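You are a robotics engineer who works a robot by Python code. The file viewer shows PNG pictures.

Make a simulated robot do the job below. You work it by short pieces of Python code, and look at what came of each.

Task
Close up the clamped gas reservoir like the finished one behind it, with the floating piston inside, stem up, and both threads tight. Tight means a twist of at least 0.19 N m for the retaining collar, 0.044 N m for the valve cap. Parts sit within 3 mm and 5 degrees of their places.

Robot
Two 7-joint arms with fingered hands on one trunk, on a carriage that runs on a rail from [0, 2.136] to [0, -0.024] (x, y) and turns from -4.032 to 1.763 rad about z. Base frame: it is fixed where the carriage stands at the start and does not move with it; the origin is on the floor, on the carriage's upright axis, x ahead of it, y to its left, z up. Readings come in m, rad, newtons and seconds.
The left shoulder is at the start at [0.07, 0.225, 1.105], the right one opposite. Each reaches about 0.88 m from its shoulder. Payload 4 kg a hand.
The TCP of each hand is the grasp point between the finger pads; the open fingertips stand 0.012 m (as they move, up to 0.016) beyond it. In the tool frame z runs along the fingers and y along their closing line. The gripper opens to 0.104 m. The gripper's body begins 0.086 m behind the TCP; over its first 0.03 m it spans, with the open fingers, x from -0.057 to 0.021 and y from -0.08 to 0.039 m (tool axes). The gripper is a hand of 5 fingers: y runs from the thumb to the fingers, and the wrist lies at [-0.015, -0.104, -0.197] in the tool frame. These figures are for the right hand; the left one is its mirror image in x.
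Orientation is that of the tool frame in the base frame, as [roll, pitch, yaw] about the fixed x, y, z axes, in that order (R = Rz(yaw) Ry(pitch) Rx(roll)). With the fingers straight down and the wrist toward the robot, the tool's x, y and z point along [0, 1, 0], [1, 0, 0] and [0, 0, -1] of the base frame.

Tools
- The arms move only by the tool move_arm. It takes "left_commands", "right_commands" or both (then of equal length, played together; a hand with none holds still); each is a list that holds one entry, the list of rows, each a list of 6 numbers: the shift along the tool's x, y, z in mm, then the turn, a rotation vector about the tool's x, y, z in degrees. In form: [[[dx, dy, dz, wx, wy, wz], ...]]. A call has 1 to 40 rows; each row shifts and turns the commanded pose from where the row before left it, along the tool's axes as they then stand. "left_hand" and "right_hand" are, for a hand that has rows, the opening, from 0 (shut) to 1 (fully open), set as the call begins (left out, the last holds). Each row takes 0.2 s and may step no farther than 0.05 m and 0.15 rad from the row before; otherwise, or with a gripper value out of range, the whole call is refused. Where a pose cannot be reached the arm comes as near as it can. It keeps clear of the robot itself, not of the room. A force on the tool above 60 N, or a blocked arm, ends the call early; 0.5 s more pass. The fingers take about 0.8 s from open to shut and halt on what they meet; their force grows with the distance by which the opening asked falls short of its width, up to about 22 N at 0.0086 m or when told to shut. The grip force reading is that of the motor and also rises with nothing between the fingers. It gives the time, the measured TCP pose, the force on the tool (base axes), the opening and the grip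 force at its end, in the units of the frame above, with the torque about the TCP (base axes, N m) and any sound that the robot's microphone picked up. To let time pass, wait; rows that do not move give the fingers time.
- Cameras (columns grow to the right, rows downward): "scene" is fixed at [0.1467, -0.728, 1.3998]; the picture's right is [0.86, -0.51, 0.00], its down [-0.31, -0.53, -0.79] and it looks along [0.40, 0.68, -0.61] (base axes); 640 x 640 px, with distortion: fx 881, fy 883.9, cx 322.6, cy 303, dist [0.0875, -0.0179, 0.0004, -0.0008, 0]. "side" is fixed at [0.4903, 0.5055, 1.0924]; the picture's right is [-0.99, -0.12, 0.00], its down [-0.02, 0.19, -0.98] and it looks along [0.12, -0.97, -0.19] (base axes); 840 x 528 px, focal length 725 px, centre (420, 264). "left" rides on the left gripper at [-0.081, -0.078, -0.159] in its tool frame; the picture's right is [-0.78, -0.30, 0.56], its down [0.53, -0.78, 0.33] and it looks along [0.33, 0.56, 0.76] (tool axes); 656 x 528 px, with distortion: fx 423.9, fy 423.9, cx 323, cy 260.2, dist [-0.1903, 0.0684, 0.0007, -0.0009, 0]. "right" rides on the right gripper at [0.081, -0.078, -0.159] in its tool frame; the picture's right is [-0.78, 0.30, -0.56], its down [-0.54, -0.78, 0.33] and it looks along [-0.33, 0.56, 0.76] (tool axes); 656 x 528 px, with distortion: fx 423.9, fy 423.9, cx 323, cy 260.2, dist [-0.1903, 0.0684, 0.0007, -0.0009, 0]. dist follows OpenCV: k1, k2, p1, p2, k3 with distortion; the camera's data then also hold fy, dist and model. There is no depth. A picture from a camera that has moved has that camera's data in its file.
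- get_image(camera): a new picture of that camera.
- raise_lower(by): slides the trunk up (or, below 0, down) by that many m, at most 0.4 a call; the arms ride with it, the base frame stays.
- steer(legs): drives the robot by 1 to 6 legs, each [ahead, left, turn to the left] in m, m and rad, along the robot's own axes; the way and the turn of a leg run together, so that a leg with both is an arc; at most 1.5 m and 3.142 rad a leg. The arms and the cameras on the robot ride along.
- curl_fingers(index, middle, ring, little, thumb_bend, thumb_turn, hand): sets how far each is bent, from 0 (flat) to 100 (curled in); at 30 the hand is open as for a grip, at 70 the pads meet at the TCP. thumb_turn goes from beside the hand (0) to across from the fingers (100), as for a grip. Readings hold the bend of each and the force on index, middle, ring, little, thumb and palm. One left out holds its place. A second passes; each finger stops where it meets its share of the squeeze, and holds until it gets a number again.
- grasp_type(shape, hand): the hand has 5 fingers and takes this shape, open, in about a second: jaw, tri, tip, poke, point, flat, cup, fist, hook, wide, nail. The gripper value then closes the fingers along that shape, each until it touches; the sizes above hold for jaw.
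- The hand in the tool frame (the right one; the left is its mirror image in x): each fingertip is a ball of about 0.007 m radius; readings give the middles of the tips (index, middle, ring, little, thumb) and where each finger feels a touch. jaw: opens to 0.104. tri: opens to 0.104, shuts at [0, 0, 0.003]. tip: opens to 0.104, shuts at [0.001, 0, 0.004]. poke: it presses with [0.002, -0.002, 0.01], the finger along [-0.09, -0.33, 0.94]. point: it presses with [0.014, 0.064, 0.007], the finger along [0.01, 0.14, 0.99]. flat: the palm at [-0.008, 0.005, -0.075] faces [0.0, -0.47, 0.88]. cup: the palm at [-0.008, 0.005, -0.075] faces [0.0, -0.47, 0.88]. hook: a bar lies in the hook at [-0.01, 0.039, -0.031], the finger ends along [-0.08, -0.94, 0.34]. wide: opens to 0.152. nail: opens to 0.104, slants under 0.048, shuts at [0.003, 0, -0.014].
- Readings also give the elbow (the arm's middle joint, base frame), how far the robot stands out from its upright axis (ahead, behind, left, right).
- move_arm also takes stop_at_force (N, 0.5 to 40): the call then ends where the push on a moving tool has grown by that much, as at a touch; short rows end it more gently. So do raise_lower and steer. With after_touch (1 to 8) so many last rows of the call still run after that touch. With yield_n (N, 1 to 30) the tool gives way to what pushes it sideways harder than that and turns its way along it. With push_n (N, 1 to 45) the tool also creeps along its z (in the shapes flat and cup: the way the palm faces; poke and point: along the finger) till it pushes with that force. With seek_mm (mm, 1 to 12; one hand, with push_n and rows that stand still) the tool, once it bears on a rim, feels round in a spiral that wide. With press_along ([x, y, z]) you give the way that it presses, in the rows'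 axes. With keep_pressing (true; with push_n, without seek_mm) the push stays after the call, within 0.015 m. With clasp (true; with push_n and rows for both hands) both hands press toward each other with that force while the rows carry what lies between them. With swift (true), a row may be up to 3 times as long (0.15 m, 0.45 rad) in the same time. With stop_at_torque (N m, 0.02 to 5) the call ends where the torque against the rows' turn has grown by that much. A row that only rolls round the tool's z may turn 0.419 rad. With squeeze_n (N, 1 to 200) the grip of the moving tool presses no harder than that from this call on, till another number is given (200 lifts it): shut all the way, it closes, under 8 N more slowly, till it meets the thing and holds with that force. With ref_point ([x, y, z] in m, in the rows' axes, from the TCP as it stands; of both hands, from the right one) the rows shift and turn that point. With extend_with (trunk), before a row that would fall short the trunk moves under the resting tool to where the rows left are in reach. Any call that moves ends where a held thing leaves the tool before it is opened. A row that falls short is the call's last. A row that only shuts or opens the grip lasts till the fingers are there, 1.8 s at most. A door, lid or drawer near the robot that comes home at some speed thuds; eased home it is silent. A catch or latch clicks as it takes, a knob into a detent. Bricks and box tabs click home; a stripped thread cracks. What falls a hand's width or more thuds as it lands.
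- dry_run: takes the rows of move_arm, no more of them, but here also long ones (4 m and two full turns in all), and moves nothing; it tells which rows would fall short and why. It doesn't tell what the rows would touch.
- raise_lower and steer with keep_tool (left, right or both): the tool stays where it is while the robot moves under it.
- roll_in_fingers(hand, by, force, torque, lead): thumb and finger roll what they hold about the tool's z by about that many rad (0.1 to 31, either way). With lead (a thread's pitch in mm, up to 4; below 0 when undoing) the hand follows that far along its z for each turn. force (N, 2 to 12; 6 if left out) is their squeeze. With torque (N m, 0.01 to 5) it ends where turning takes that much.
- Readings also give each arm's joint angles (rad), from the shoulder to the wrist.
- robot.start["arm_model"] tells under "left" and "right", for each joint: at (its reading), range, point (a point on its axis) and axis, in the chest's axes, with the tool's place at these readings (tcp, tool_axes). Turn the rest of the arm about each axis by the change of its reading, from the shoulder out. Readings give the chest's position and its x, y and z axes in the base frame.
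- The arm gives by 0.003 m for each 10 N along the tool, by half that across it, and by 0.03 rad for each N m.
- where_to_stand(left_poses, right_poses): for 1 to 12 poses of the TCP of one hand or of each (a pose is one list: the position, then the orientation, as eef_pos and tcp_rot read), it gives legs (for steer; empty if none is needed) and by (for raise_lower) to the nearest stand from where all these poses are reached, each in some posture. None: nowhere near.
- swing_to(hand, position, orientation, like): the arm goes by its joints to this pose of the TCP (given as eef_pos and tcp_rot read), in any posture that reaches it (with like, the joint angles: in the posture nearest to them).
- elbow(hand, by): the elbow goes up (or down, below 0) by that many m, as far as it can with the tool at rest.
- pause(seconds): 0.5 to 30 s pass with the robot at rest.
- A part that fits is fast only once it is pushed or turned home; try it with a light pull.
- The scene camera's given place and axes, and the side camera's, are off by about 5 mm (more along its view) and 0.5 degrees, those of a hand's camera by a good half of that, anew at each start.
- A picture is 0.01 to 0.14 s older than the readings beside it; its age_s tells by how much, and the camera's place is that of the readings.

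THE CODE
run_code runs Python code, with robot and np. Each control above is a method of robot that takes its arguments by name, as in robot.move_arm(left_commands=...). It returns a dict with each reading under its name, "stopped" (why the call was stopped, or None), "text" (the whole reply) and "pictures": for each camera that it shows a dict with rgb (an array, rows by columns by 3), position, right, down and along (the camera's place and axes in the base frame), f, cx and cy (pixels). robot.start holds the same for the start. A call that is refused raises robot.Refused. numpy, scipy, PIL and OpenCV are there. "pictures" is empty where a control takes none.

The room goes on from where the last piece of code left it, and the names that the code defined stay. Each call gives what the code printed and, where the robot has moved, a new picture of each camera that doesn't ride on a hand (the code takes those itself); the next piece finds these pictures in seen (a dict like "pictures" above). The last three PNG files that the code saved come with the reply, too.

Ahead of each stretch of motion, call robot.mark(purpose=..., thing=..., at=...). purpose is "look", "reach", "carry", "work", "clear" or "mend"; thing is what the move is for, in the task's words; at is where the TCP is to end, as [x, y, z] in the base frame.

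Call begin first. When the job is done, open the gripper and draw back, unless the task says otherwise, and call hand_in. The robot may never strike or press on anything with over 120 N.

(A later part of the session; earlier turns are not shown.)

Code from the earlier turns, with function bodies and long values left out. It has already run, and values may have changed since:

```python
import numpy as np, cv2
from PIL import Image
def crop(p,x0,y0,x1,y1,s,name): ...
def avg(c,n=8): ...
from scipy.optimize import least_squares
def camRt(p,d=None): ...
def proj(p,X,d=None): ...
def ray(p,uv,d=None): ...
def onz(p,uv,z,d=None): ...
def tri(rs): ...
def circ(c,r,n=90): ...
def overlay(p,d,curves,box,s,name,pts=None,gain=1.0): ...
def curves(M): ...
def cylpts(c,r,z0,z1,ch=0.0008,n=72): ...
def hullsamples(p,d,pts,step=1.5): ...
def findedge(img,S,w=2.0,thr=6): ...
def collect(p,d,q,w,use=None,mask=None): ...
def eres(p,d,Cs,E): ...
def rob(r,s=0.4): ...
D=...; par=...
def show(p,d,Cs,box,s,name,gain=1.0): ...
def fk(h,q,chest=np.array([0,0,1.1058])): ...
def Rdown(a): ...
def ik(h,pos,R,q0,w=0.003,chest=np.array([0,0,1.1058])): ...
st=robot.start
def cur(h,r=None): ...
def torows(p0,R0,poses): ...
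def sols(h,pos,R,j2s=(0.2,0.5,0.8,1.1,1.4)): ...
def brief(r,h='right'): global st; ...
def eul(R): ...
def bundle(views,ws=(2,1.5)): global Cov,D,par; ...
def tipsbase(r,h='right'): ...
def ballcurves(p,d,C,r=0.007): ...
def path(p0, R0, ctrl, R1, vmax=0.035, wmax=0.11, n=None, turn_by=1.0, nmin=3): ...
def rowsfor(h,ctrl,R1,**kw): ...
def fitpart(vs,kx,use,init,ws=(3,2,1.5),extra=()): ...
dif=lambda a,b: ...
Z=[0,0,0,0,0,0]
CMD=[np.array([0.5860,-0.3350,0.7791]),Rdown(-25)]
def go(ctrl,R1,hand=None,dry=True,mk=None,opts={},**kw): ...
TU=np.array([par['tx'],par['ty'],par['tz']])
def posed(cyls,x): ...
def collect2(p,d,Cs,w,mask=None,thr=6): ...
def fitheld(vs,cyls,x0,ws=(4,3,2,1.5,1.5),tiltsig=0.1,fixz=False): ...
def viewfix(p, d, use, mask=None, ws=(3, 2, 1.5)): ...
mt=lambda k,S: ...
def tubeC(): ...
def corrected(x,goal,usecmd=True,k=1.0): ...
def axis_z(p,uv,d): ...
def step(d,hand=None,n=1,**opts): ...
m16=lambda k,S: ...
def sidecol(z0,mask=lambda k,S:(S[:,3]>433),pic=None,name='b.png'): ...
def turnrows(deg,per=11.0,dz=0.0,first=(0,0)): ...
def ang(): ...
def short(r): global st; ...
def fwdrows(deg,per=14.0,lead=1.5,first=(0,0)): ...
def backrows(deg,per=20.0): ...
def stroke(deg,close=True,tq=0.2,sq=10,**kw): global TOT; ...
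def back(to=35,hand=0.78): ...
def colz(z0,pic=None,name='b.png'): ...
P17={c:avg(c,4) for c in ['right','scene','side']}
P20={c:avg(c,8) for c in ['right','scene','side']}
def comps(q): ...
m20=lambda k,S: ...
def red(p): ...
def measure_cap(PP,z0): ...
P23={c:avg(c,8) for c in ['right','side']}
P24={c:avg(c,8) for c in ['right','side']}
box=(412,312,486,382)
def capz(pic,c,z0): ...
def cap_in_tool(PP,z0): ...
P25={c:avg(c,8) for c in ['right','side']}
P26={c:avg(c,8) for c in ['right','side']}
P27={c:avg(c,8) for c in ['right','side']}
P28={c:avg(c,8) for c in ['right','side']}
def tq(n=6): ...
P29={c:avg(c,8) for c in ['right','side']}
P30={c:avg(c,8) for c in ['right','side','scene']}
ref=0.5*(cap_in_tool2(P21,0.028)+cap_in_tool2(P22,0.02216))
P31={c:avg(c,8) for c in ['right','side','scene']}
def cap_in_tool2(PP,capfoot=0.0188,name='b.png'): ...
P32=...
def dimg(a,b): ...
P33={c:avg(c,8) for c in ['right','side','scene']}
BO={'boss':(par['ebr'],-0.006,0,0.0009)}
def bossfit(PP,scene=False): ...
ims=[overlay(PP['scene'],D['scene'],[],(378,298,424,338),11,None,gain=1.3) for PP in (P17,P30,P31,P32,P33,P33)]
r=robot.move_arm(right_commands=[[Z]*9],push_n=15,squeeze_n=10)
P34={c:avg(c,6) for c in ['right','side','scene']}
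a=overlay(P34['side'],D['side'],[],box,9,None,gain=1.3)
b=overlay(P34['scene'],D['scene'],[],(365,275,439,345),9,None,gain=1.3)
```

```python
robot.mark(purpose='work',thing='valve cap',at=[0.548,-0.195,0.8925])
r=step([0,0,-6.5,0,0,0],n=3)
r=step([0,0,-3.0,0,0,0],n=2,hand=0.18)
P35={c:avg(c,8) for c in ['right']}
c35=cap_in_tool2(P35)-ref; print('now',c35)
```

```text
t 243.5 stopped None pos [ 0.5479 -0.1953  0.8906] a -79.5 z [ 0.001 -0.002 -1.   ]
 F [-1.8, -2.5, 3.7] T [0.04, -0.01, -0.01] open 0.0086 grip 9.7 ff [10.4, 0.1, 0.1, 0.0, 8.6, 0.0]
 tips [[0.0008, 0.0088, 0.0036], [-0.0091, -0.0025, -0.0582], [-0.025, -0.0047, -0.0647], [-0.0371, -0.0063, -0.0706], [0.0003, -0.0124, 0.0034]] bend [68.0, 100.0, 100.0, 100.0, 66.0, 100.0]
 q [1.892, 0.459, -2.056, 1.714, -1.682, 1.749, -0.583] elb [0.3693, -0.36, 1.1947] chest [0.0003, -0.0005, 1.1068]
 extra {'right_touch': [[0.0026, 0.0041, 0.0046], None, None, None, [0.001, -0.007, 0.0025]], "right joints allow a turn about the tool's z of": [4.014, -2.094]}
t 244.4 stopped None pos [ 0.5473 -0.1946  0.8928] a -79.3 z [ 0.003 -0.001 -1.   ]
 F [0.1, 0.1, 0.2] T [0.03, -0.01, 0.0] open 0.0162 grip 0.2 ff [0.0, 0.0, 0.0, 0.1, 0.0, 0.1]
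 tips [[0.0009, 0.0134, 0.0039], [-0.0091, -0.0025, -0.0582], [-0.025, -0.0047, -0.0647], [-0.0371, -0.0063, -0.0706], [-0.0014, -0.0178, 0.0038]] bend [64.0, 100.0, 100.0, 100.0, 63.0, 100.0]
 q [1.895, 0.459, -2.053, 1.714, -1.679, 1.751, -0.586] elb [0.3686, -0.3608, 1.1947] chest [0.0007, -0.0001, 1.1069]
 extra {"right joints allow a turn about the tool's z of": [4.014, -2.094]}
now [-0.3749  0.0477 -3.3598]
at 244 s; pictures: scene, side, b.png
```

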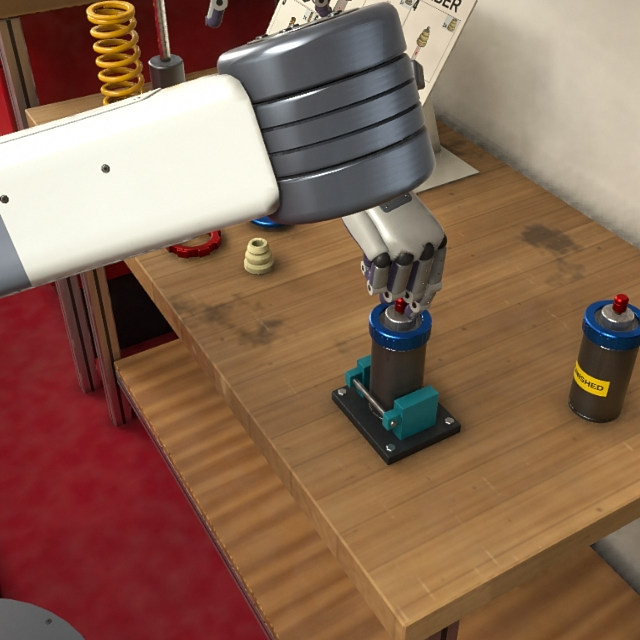

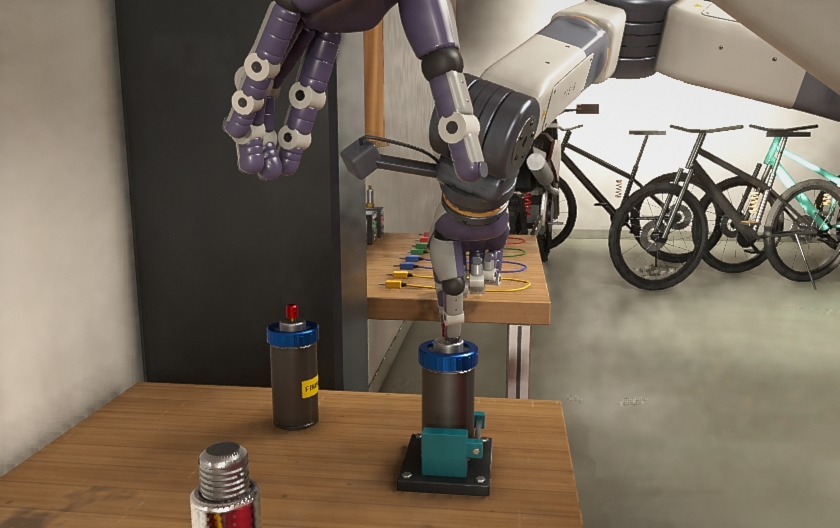

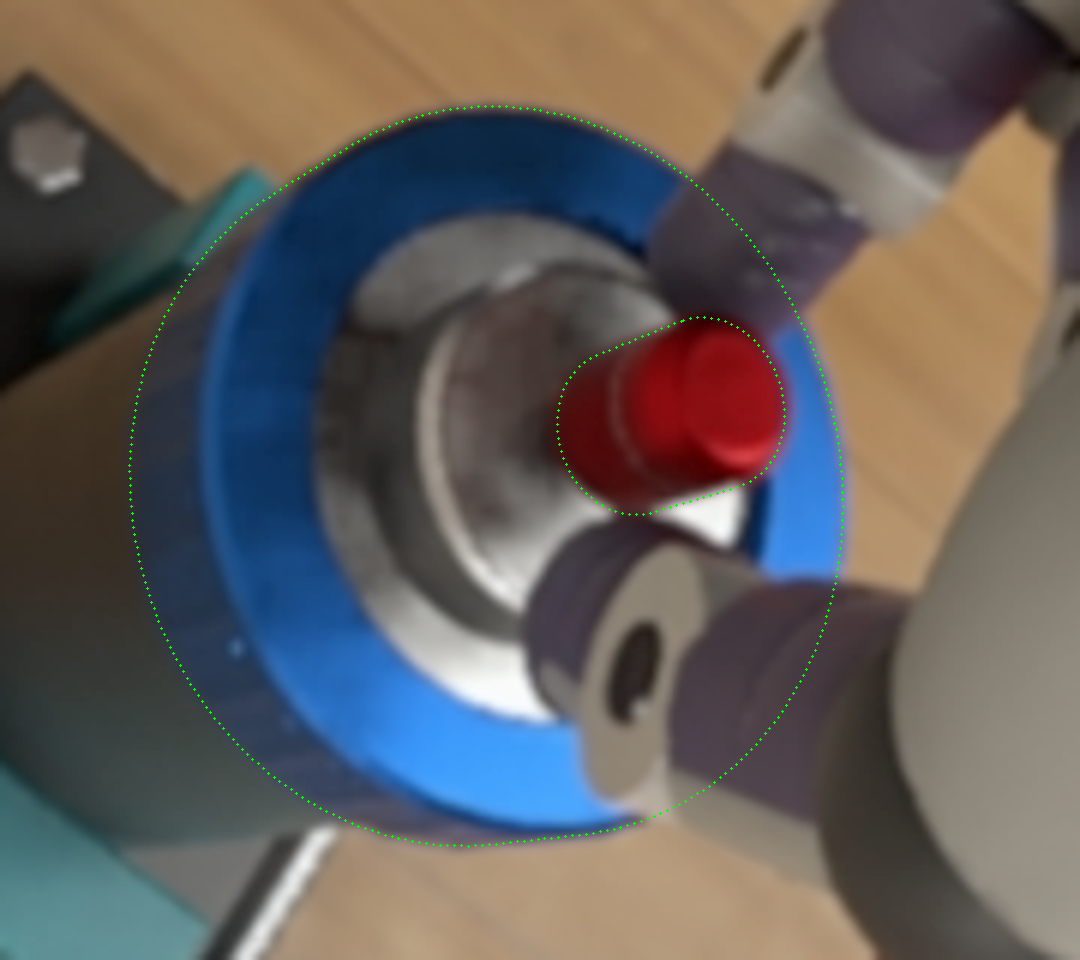

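```python
r=step([-0.2,0,-1.0,0,0,0])
r=robot.move_arm(right_commands=[[Z]*3],right_hand=0.0,squeeze_n=8); brief(r)
T0,F0=tq(2)
Pa=avg('right',4)
REF=[0.0008,-0.0007,0.0]
def nudge(deg,shift=(0,0,0),n=8,**kw):
    k=max(1,int(np.ceil(deg/3)))
    r=robot.move_arm(right_commands=[[[s_/k for s_ in shift]+[0,0,deg/k]]*k],ref_point=REF,stop_at_torque=0.09,**kw); short(r)
    print(' touch',r.get('right_touch'),'tips',r['right_fingertips'][0],r['right_fingertips'][4])
    T,F=tq(n); R=cur('right')[1]; print(' F tool',(R.T@F).round(1)); return T,F
T,F=nudge(12)
Pb=avg('right',4)
Image.fromarray(np.hstack([overlay(p_,D['right'],[],(260,280,380,410),6,None,gain=1.4) for p_ in (Pa,Pb)])).save('a.png')
```

```text
t 245.1 stopped None pos [ 0.5475 -0.194   0.894 ] a -79.3 z [ 0.001 -0.001 -1.   ]
 F [0.2, 0.6, -0.7] T [-0.01, 0.03, -0.03] open 0.0192 grip 0.2 ff [0.0, 0.0, 0.0, 0.0, 0.1, 0.0]
 tips [[-0.0003, 0.0156, 0.0039], [-0.0096, -0.0029, -0.0481], [-0.0248, -0.0087, -0.0572], [-0.0365, -0.0074, -0.0618], [-0.001, -0.0168, 0.0037]] bend [62.0, 94.0, 96.0, 97.0, 62.0, 100.0]
 q [1.897, 0.461, -2.051, 1.714, -1.677, 1.752, -0.588] elb [0.3688, -0.3568, 1.1975] chest [0.0006, -0.0002, 1.1069]
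 extra {"right joints allow a turn about the tool's z of": [4.014, -2.094]}
t 246.8 stopped None pos [ 0.5474 -0.1945  0.8939] a -79.3 z [ 0.001 -0.001 -1.   ]
 F [-1.5, 0.2, -0.5] T [0.04, 0.01, 0.0] open 0.0089 grip 6.3 ff [4.5, 0.0, 0.0, 0.1, 4.7, 0.0]
 tips [[0.001, 0.0105, 0.0042], [-0.0094, -0.0021, -0.0553], [-0.0249, -0.0065, -0.0631], [-0.0357, -0.0072, -0.0683], [-0.0001, -0.0127, 0.0028]] bend [67.0, 98.0, 100.0, 100.0, 66.0, 100.0]
 q [1.897, 0.461, -2.053, 1.714, -1.679, 1.752, -0.588] elb [0.3688, -0.3568, 1.1975] chest [0.0006, -0.0002, 1.1069]
 extra {'left_mean force': [0.12, -0.16, -0.16], 'right_mean force': [-0.5, -0.07, 0.11], 'right_touch': [[0.0025, 0.005, 0.0034], None, None, None, [0.0015, -0.0081, 0.0025]], "right joints allow a turn about the tool's z of": [4.014, -2.094]}
Tz [0.02 0.  ] mean T [0.005 0.01  0.01 ] F [-1.4  0.3  0.1] []
t 248.9 stop None pos [ 0.5463 -0.1949  0.8938] a -91.0 F [0.2, -0.2, 0.5] T [-0.05, -0.01, 0.05] open 0.0072 ff [6.7, 0.0, 0.0, 0.0, 7.1, 0.0] q [1.871, 0.426, -2.035, 1.621, -1.585, 1.819, -0.452] 
 touch [[0.0019, 0.0042, 0.0036], None, None, None, [0.0008, -0.0076, 0.0018]] tips [0.002, 0.0102, 0.0039] [-0.0007, -0.013, 0.0028]
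Tz [-0.01 -0.01  0.01  0.02  0.03  0.03  0.01  0.02] mean T [-0.028  0.006  0.012] F [-1.6  0.5  0.2] []
 F tool [-1.6 -0.5 -0.2]
at 253 s; pictures: scene, side, a.png
```

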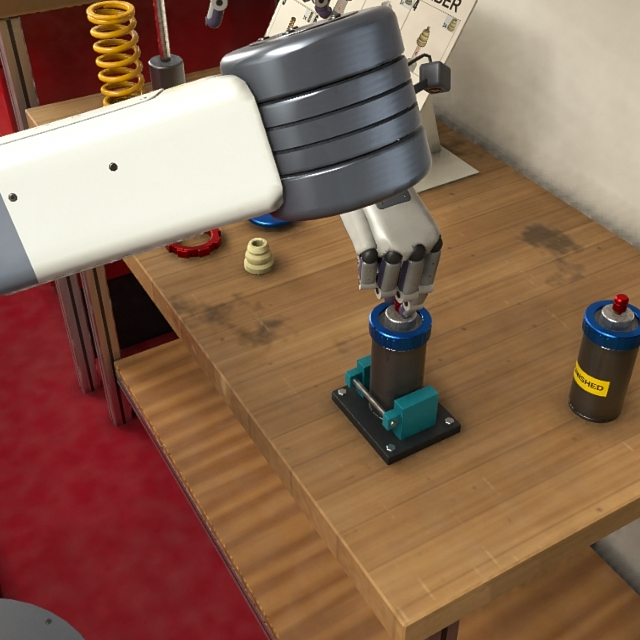

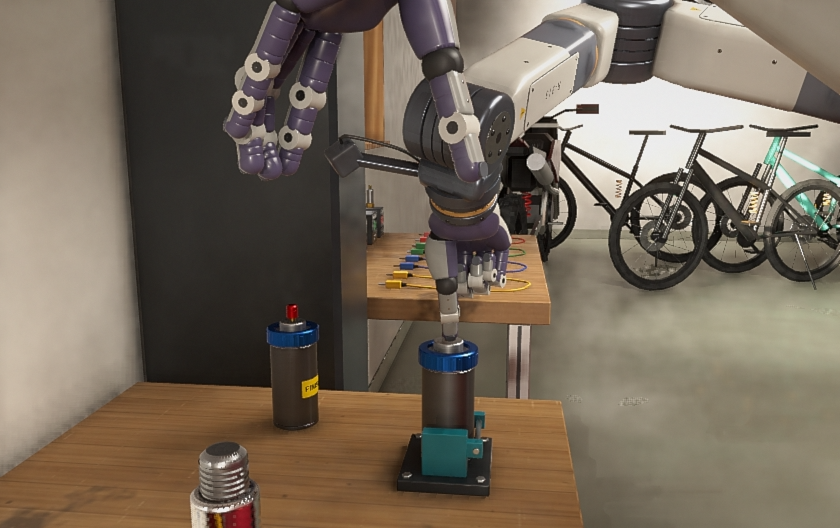

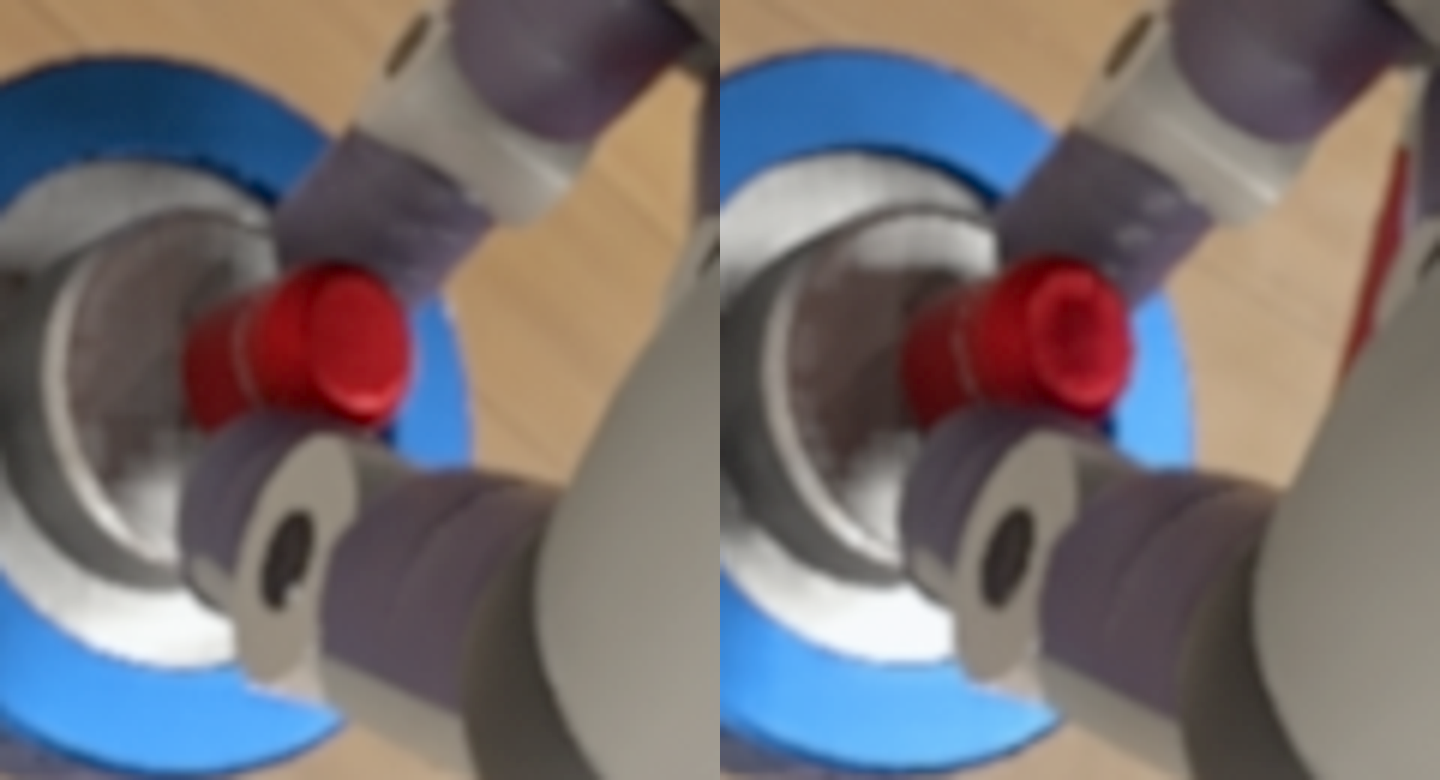

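```python
T,F=nudge(15,shift=(0,0,0))
Pc=avg('right',4)
Image.fromarray(np.hstack([overlay(p_,D['right'],[],(260,280,380,410),6,None,gain=1.4) for p_ in (Pb,Pc)])).save('a.png')
```

```text
t 254.5 stop None pos [ 0.5456 -0.1938  0.8936] a -106.2 F [-0.4, 0.5, -0.2] T [-0.03, -0.03, 0.0] open 0.0092 ff [6.5, 0.0, 0.0, 0.1, 7.2, 0.1] q [1.874, 0.368, -2.08, 1.499, -1.424, 1.84, -0.279] 
 touch [[0.0018, 0.0049, 0.0045], None, None, None, [0.0022, -0.0072, 0.0017]] tips [0.0006, 0.0103, 0.0044] [0.0004, -0.0118, 0.0024]
Tz [-0.01  0.01  0.    0.03  0.01  0.02 -0.02  0.01] mean T [-0.021  0.01   0.006] F [-0.4  0.7  0. ] []
 F tool [-0.5 -0.5 -0. ]
at 259 s; pictures: scene, side, a.png
```

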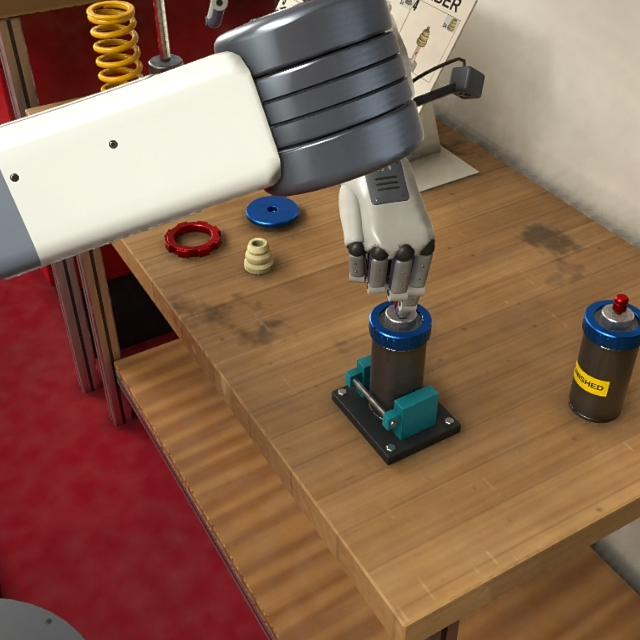

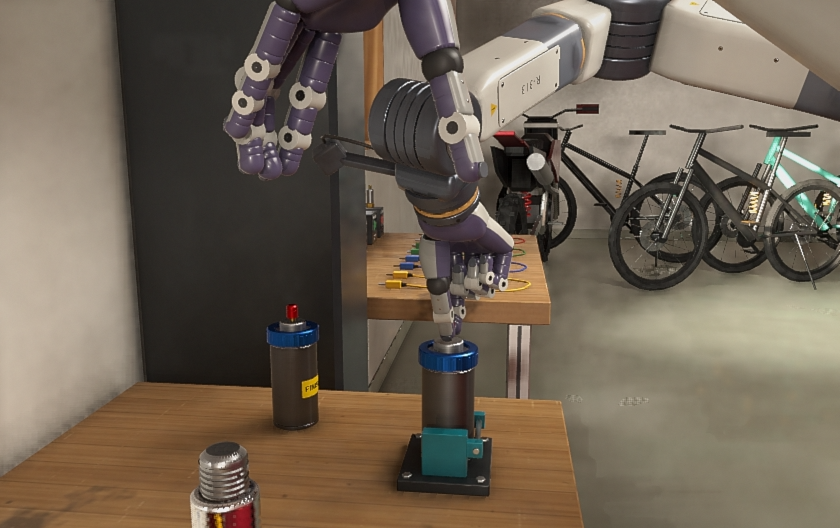

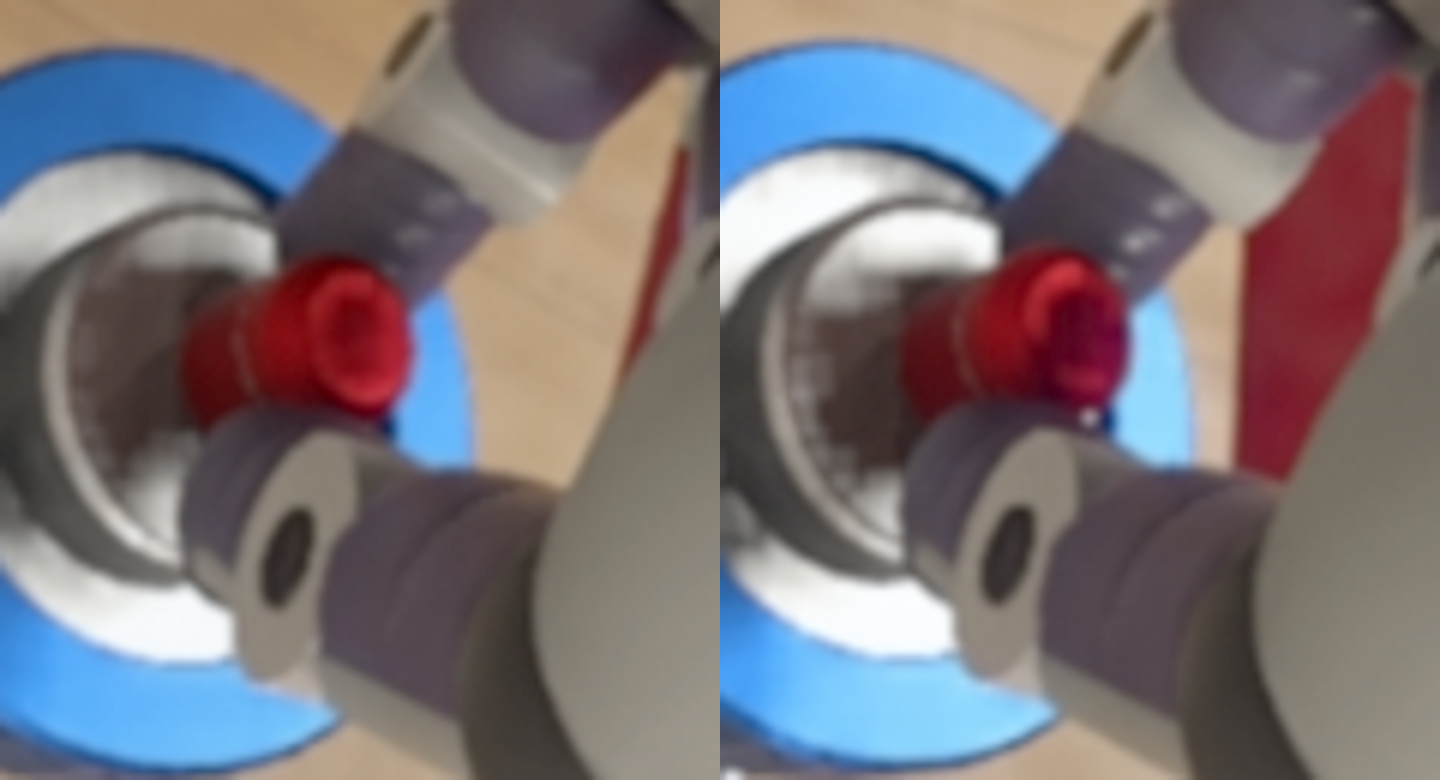

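```python
P36={c:avg(c,10) for c in ['side','scene']}
sb=(378,305,424,338)
ims=[overlay(p_,D['scene'],[],sb,11,None,gain=1.3) for p_ in (P34['scene'],P36['scene'],dimg(P34['scene'],P36['scene']))]
sb=(426,332,472,365)
ims2=[overlay(p_,D['side'],[],sb,11,None,gain=1.3) for p_ in (P34['side'],P36['side'],dimg(P34['side'],P36['side']))]
Image.fromarray(np.vstack([np.hstack(ims),np.hstack(ims2)])).save('a.png')
```

```text
at 259 s; pictures: a.png
```

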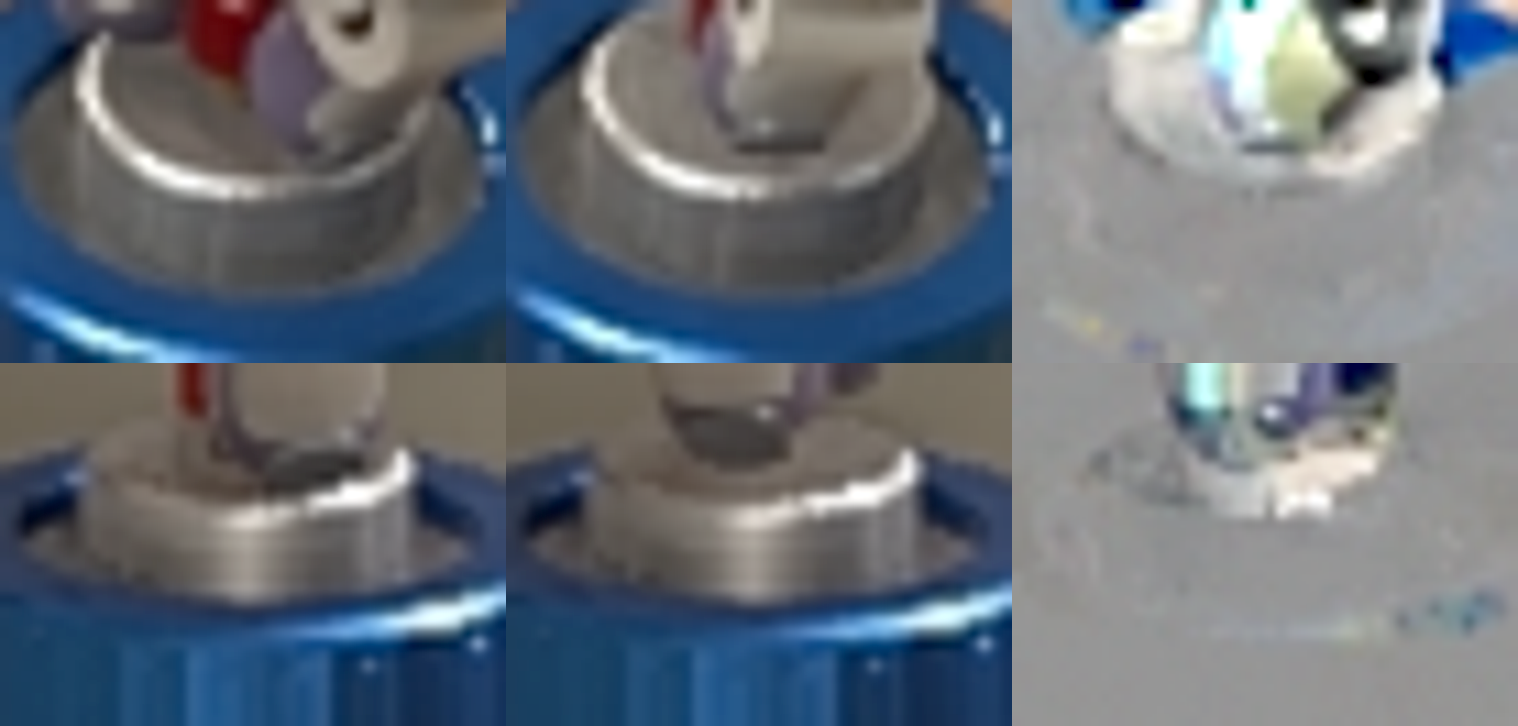

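```python
a0=ang()
r=robot.move_arm(right_commands=[[[0,0,0,0,0,3.0]]*14],ref_point=REF,stop_at_torque=0.035); short(r); print(a0-ang(),r.get('right_touch'),r['right_fingertips'][0],r['right_fingertips'][4])
T,F=tq(4 if not r['stopped'] else 8); print(' F tool',(cur('right')[1].T@F).round(1))
Pd=avg('right',4)
Image.fromarray(np.hstack([overlay(p_,D['right'],[],(260,280,380,410),6,None,gain=1.4) for p_ in (Pc,Pd)])).save('a.png')
```

```text
t 261.7 stop None pos [ 0.5491 -0.1938  0.8926] a -148.2 F [-0.4, 3.2, -0.6] T [0.02, 0.02, 0.02] open 0.008 ff [6.0, 0.0, 0.1, 0.1, 8.7, 0.0] q [1.836, 0.323, -2.115, 1.199, -1.038, 1.895, 0.185] 
42.053292003489005 [[0.0008, 0.0044, 0.003], None, None, None, [0.0004, -0.0076, 0.0017]] [0.0006, 0.0103, 0.0044] [-0.0024, -0.0115, 0.002]
Tz [0.04 0.01 0.04 0.04] mean T [0.    0.02  0.032] F [-0.9  3.6 -0. ] []
 F tool [-3.5 -1.1  0. ]
at 264 s; pictures: scene, side, a.png
```

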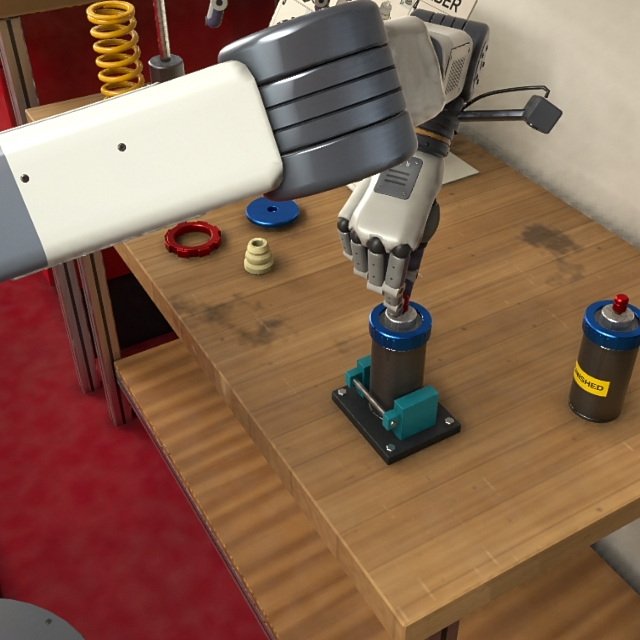

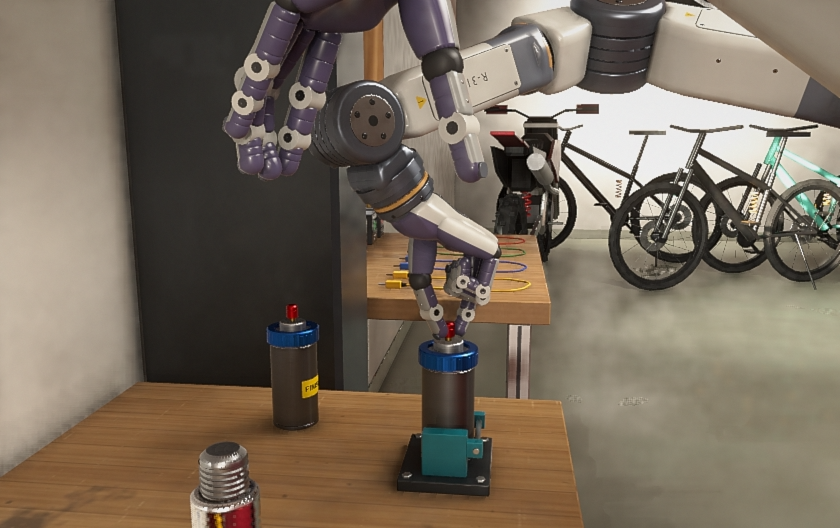

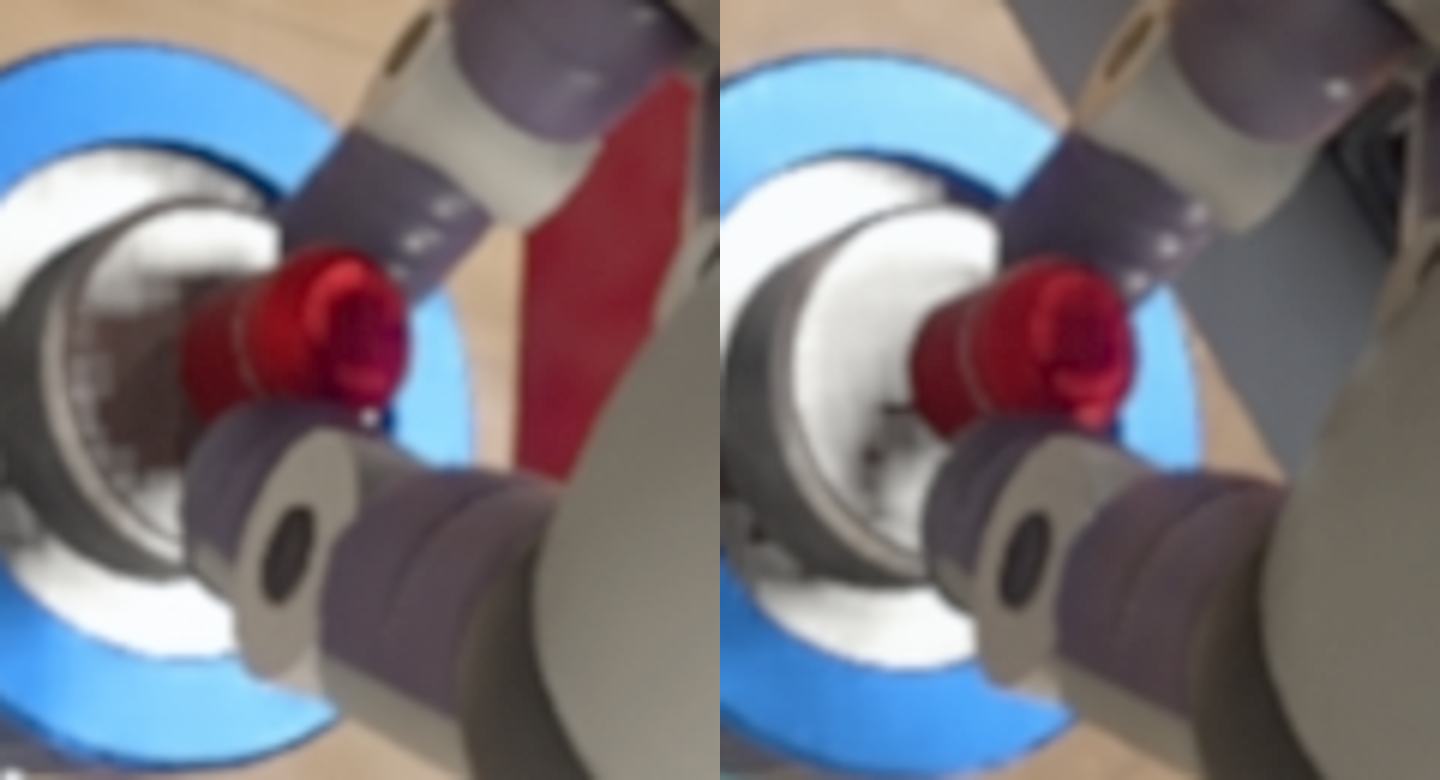

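```python
def twist(T,F):
    Ft=cur('right')[1].T@F; return T[2]+(0.0008*Ft[1]+0.0015*Ft[0])
T,F=nudge(4,shift=(-1.2,-0.2,0),n=10,squeeze_n=9); print('twist',round(twist(T,F),3))
Pe=avg('right',4)
Image.fromarray(np.hstack([overlay(p_,D['right'],[],(260,280,380,410),6,None,gain=1.4) for p_ in (Pd,Pe)])).save('a.png')
```

```text
t 264.4 stop None pos [ 0.5462 -0.1906  0.8932] a -152.0 F [-0.8, 4.2, 0.3] T [0.02, 0.01, 0.02] open 0.0097 ff [7.0, 0.1, 0.1, 0.0, 9.1, 0.1] q [1.829, 0.326, -2.11, 1.18, -1.009, 1.895, 0.236] 
 touch [[0.0022, 0.0051, 0.0023], None, None, None, [0.0011, -0.0079, 0.002]] tips [0.002, 0.0086, 0.0038] [-0.001, -0.0119, 0.0014]
Tz [ 0.05  0.06  0.03  0.07  0.02  0.04  0.04  0.05  0.05 -0.01] mean T [0.013 0.016 0.04 ] F [-1.1  3.8  0. ] []
 F tool [-3.9 -0.8 -0.1]
twist 0.033
at 269 s; pictures: scene, side, a.png
```

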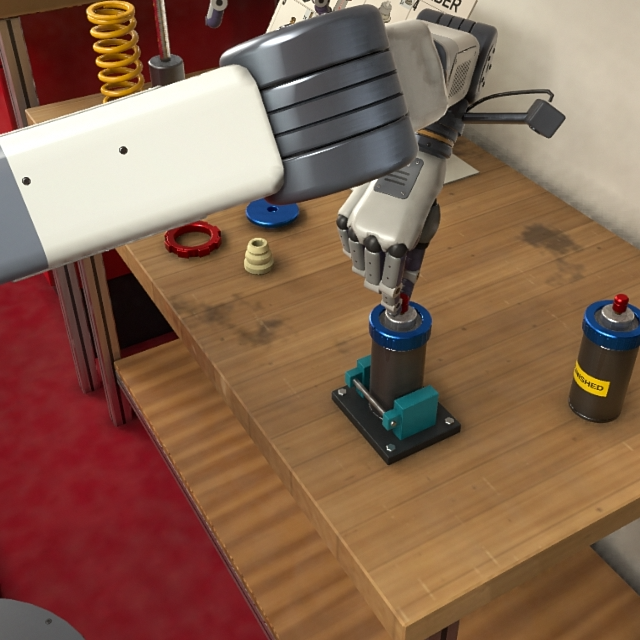

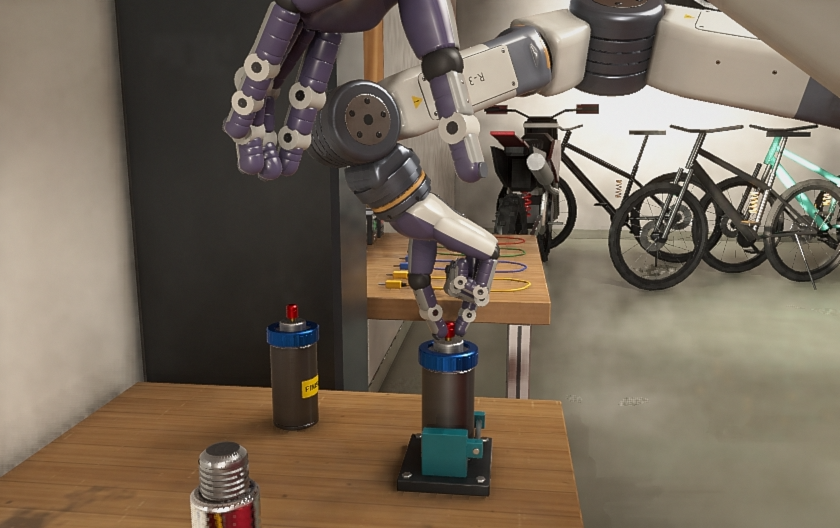

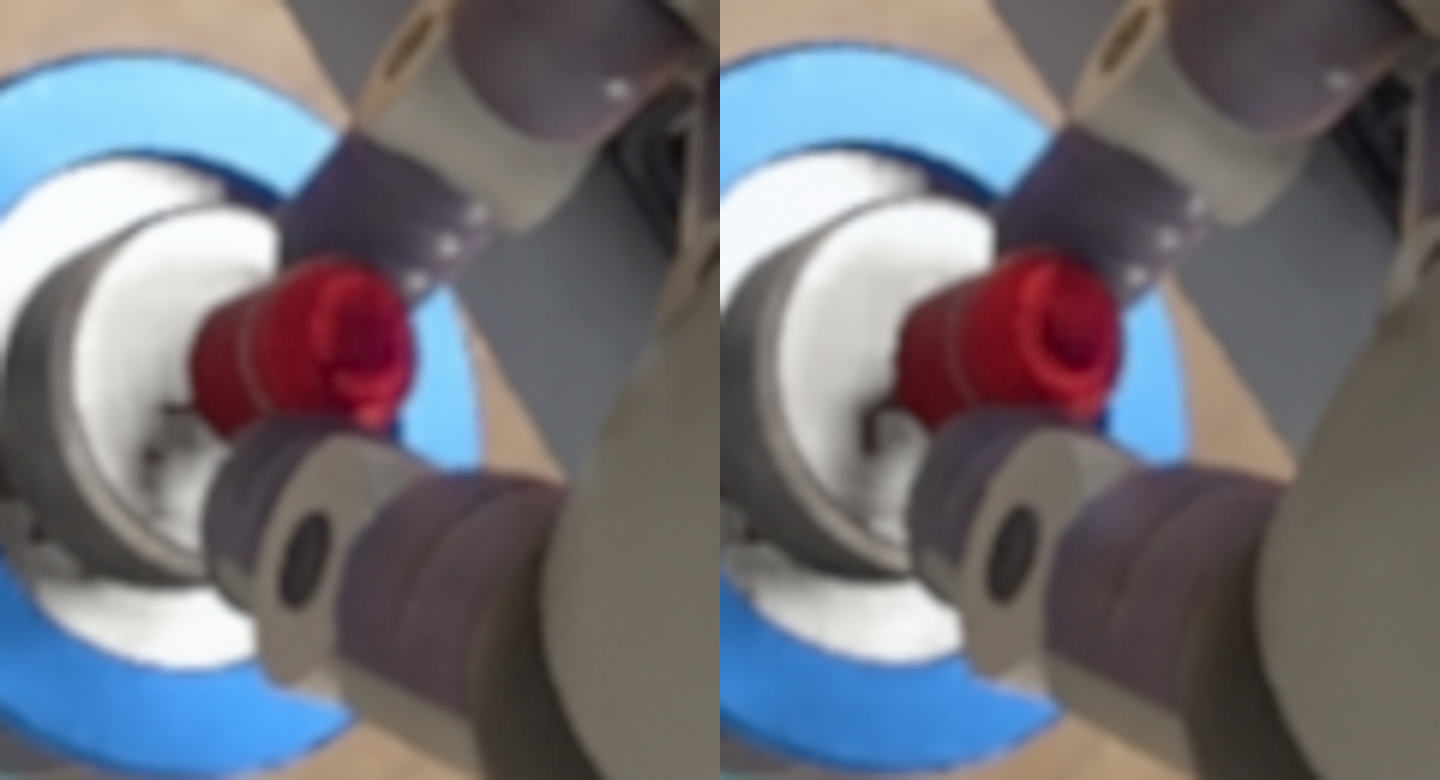

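```python
import inspect
print(cur('right'), ang())
p=robot.get_image(camera='right')
print(p.keys())
print(p['text'][:3000])
```

```text
(array([ 0.5462, -0.1906,  0.8932]), array([[ 0.4696, -0.8829, -0.0008],
       [-0.8829, -0.4695, -0.0061],
       [ 0.005 ,  0.0036, -1.    ]])) -151.99506265273442
dict_keys(['stopped', 'text', 'taken', 'pictures'])
taken
at 269 s; pictures: none, as the robot has not moved
```

```python
from PIL import Image
pr=avg('right',4); ps=avg('side',6)
Image.fromarray(np.uint8(np.clip(pr['rgb'],0,255))).resize((1312,1056),Image.BICUBIC).save('r.png')
print(box)
Image.fromarray(np.uint8(np.clip(ps['rgb'],0,255))).crop(box).resize((int((box[2]-box[0])*6),int((box[3]-box[1])*6)),Image.BICUBIC).save('s.png')
print(st['text'])
```

```text
(412, 312, 486, 382)
clock: 264.4
left_eef_pos: [0.5713, 0.0982, 1.0704]
left_tcp_rot: [3.138, -0.003, 1.31]
left_ft_force: [0.1, 0.4, 0.6]
left_wrist_torque: [-0.01, 0.0, -0.02]
left_opening: 0.1037
left_grasp_force: 0.0
left_shape: jaw
left_bend: [30.0, 30.0, 30.0, 30.0, 30.0, 97.0]
left_finger forces: [0.0, 0.0, 0.0, 0.1, 0.0, 0.0]
left_fingertips: [[-0.006, 0.0585, 0.0032], [0.011, 0.0587, 0.0035], [0.0278, 0.0596, 0.0003], [0.042, 0.0572, -0.0196], [-0.0006, -0.0589, 0.0019]]
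left_joint angles: [1.491, 0.546, -0.956, 1.796, 1.098, -1.723, 0.784]
left_elbow: [0.3691, 0.3857, 1.0939]
right_eef_pos: [0.5462, -0.1906, 0.8932]
right_tcp_rot: [3.138, -0.005, -1.082]
right_ft_force: [-0.8, 4.2, 0.3]
right_wrist_torque: [0.02, 0.01, 0.02]
right_opening: 0.0097
right_grasp_force: 9.0
right_shape: tip
right_bend: [68.0, 100.0, 100.0, 100.0, 66.0, 100.0]
right_finger forces: [7.0, 0.1, 0.1, 0.0, 9.1, 0.1]
right_fingertips: [[0.002, 0.0086, 0.0038], [-0.0084, -0.0015, -0.0582], [-0.0245, -0.0053, -0.0659], [-0.0367, -0.0056, -0.0699], [-0.001, -0.0119, 0.0014]]
right_touch: [[0.0022, 0.0051, 0.0023], -, -, -, [0.0011, -0.0079, 0.002]]
right_joint angles: [1.829, 0.326, -2.11, 1.18, -1.009, 1.895, 0.236]
right_elbow: [0.388, -0.3203, 1.1764]
right joints allow a turn about the tool's z of: [2.618, -3.316]
trunk travel left (down, up): [-0.601, 0.339]
robot x, y, heading: [0.0002, -0.001, -0.0]
stands out: [0.696, 0.228, 2.356, 0.398]
chest position: [0.0005, 0.0014, 1.1061]
chest axes: [[1.0, 0.0, 0.0], [0.0, 1.0, -0.0005], [0.0, 0.0005, 1.0]]
at 269 s; pictures: r.png, s.png
```

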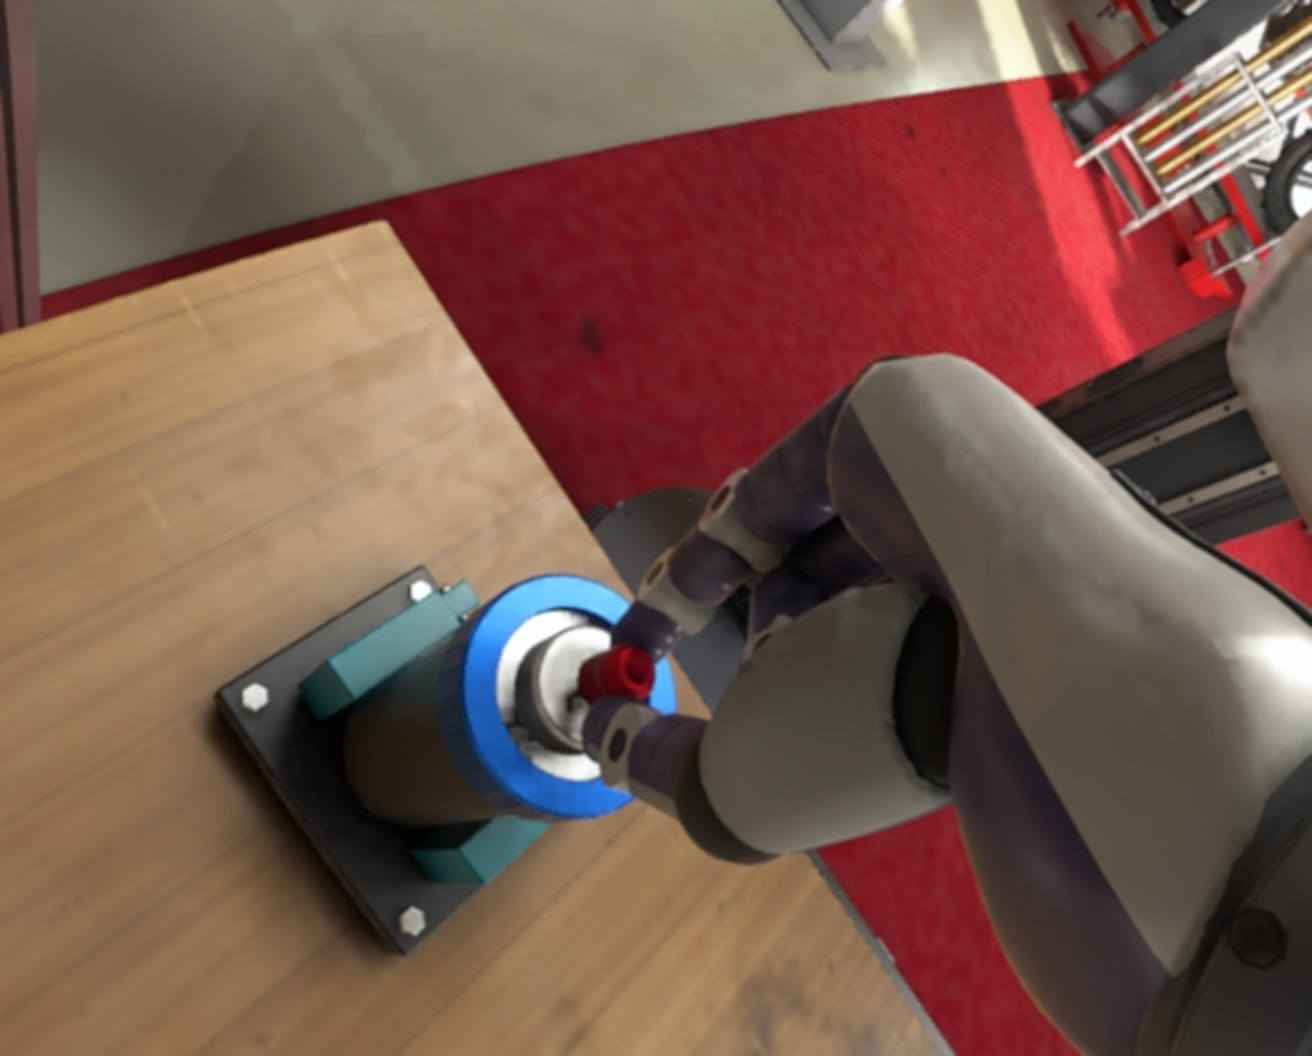

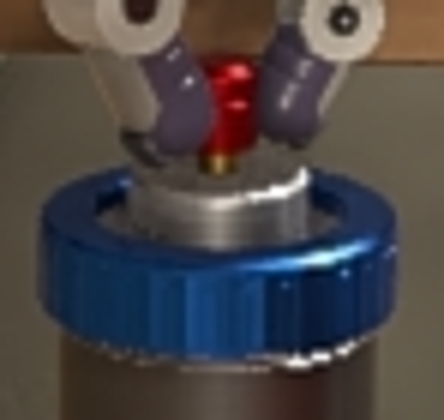

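```python
robot.mark(purpose='work',thing='valve cap',at=[0.547,-0.192,0.893])
REF=[0.0016,-0.0025,0]
T,F=nudge(6,n=8); print('twist',twist(T,F))
```

```text
t 270.3 stop None pos [ 0.5469 -0.1886  0.8937] a -158.1 F [-0.2, 5.5, -0.1] T [0.02, 0.0, 0.05] open 0.0098 ff [5.5, 0.1, 0.0, 0.1, 9.6, 0.0] q [1.819, 0.332, -2.103, 1.15, -0.96, 1.895, 0.314] 
 touch [[0.0024, 0.0046, 0.0027], None, None, None, [0.0016, -0.0077, 0.0019]] tips [0.0016, 0.0086, 0.0031] [0.0012, -0.0114, 0.0028]
Tz [0.03 0.04 0.06 0.04 0.02 0.09 0.03 0.04] mean T [0.009 0.009 0.044] F [-0.3  5.2 -0. ] []
 F tool [-5.  -1.7  0. ]
twist 0.03492625158728874
at 274 s; pictures: scene, side
```

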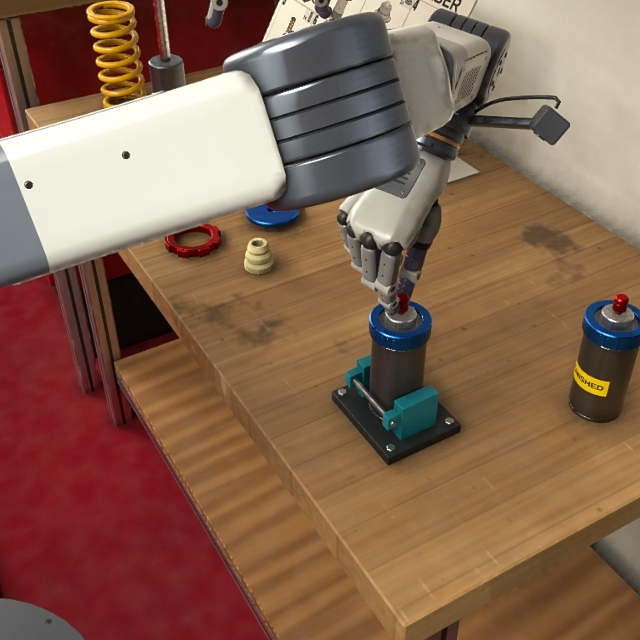

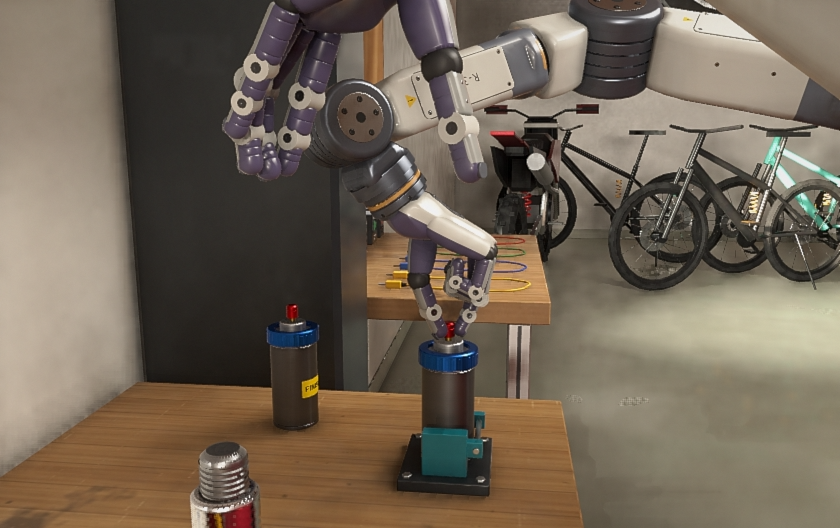

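```python
print(ref)
pr=avg('right',4); ps=avg('side',6)
print(cap_in_tool2({'right':pr}), cap_in_tool2({'right':pr})-ref)
p,R=cur('right'); print('axis in tool',(R.T@(np.array([TU[0],TU[1],p[2]])-p))*1000)
Image.fromarray(pr['rgb']).crop((200,250,400,450)).resize((1000,1000),Image.BICUBIC).save('r.png')
Image.fromarray(ps['rgb']).crop(box).resize((int((box[2]-box[0])*8),int((box[3]-box[1])*8)),Image.BICUBIC).save('s.png')
```

```text
[ 3.2294 -2.5465 -3.5299]
[ 5.27   -2.9627 -5.2843] [ 2.0406 -0.4162 -1.7543]
axis in tool [ 5.2993  0.6727 -0.0022]
at 274 s; pictures: b.png, r.png, s.png
```

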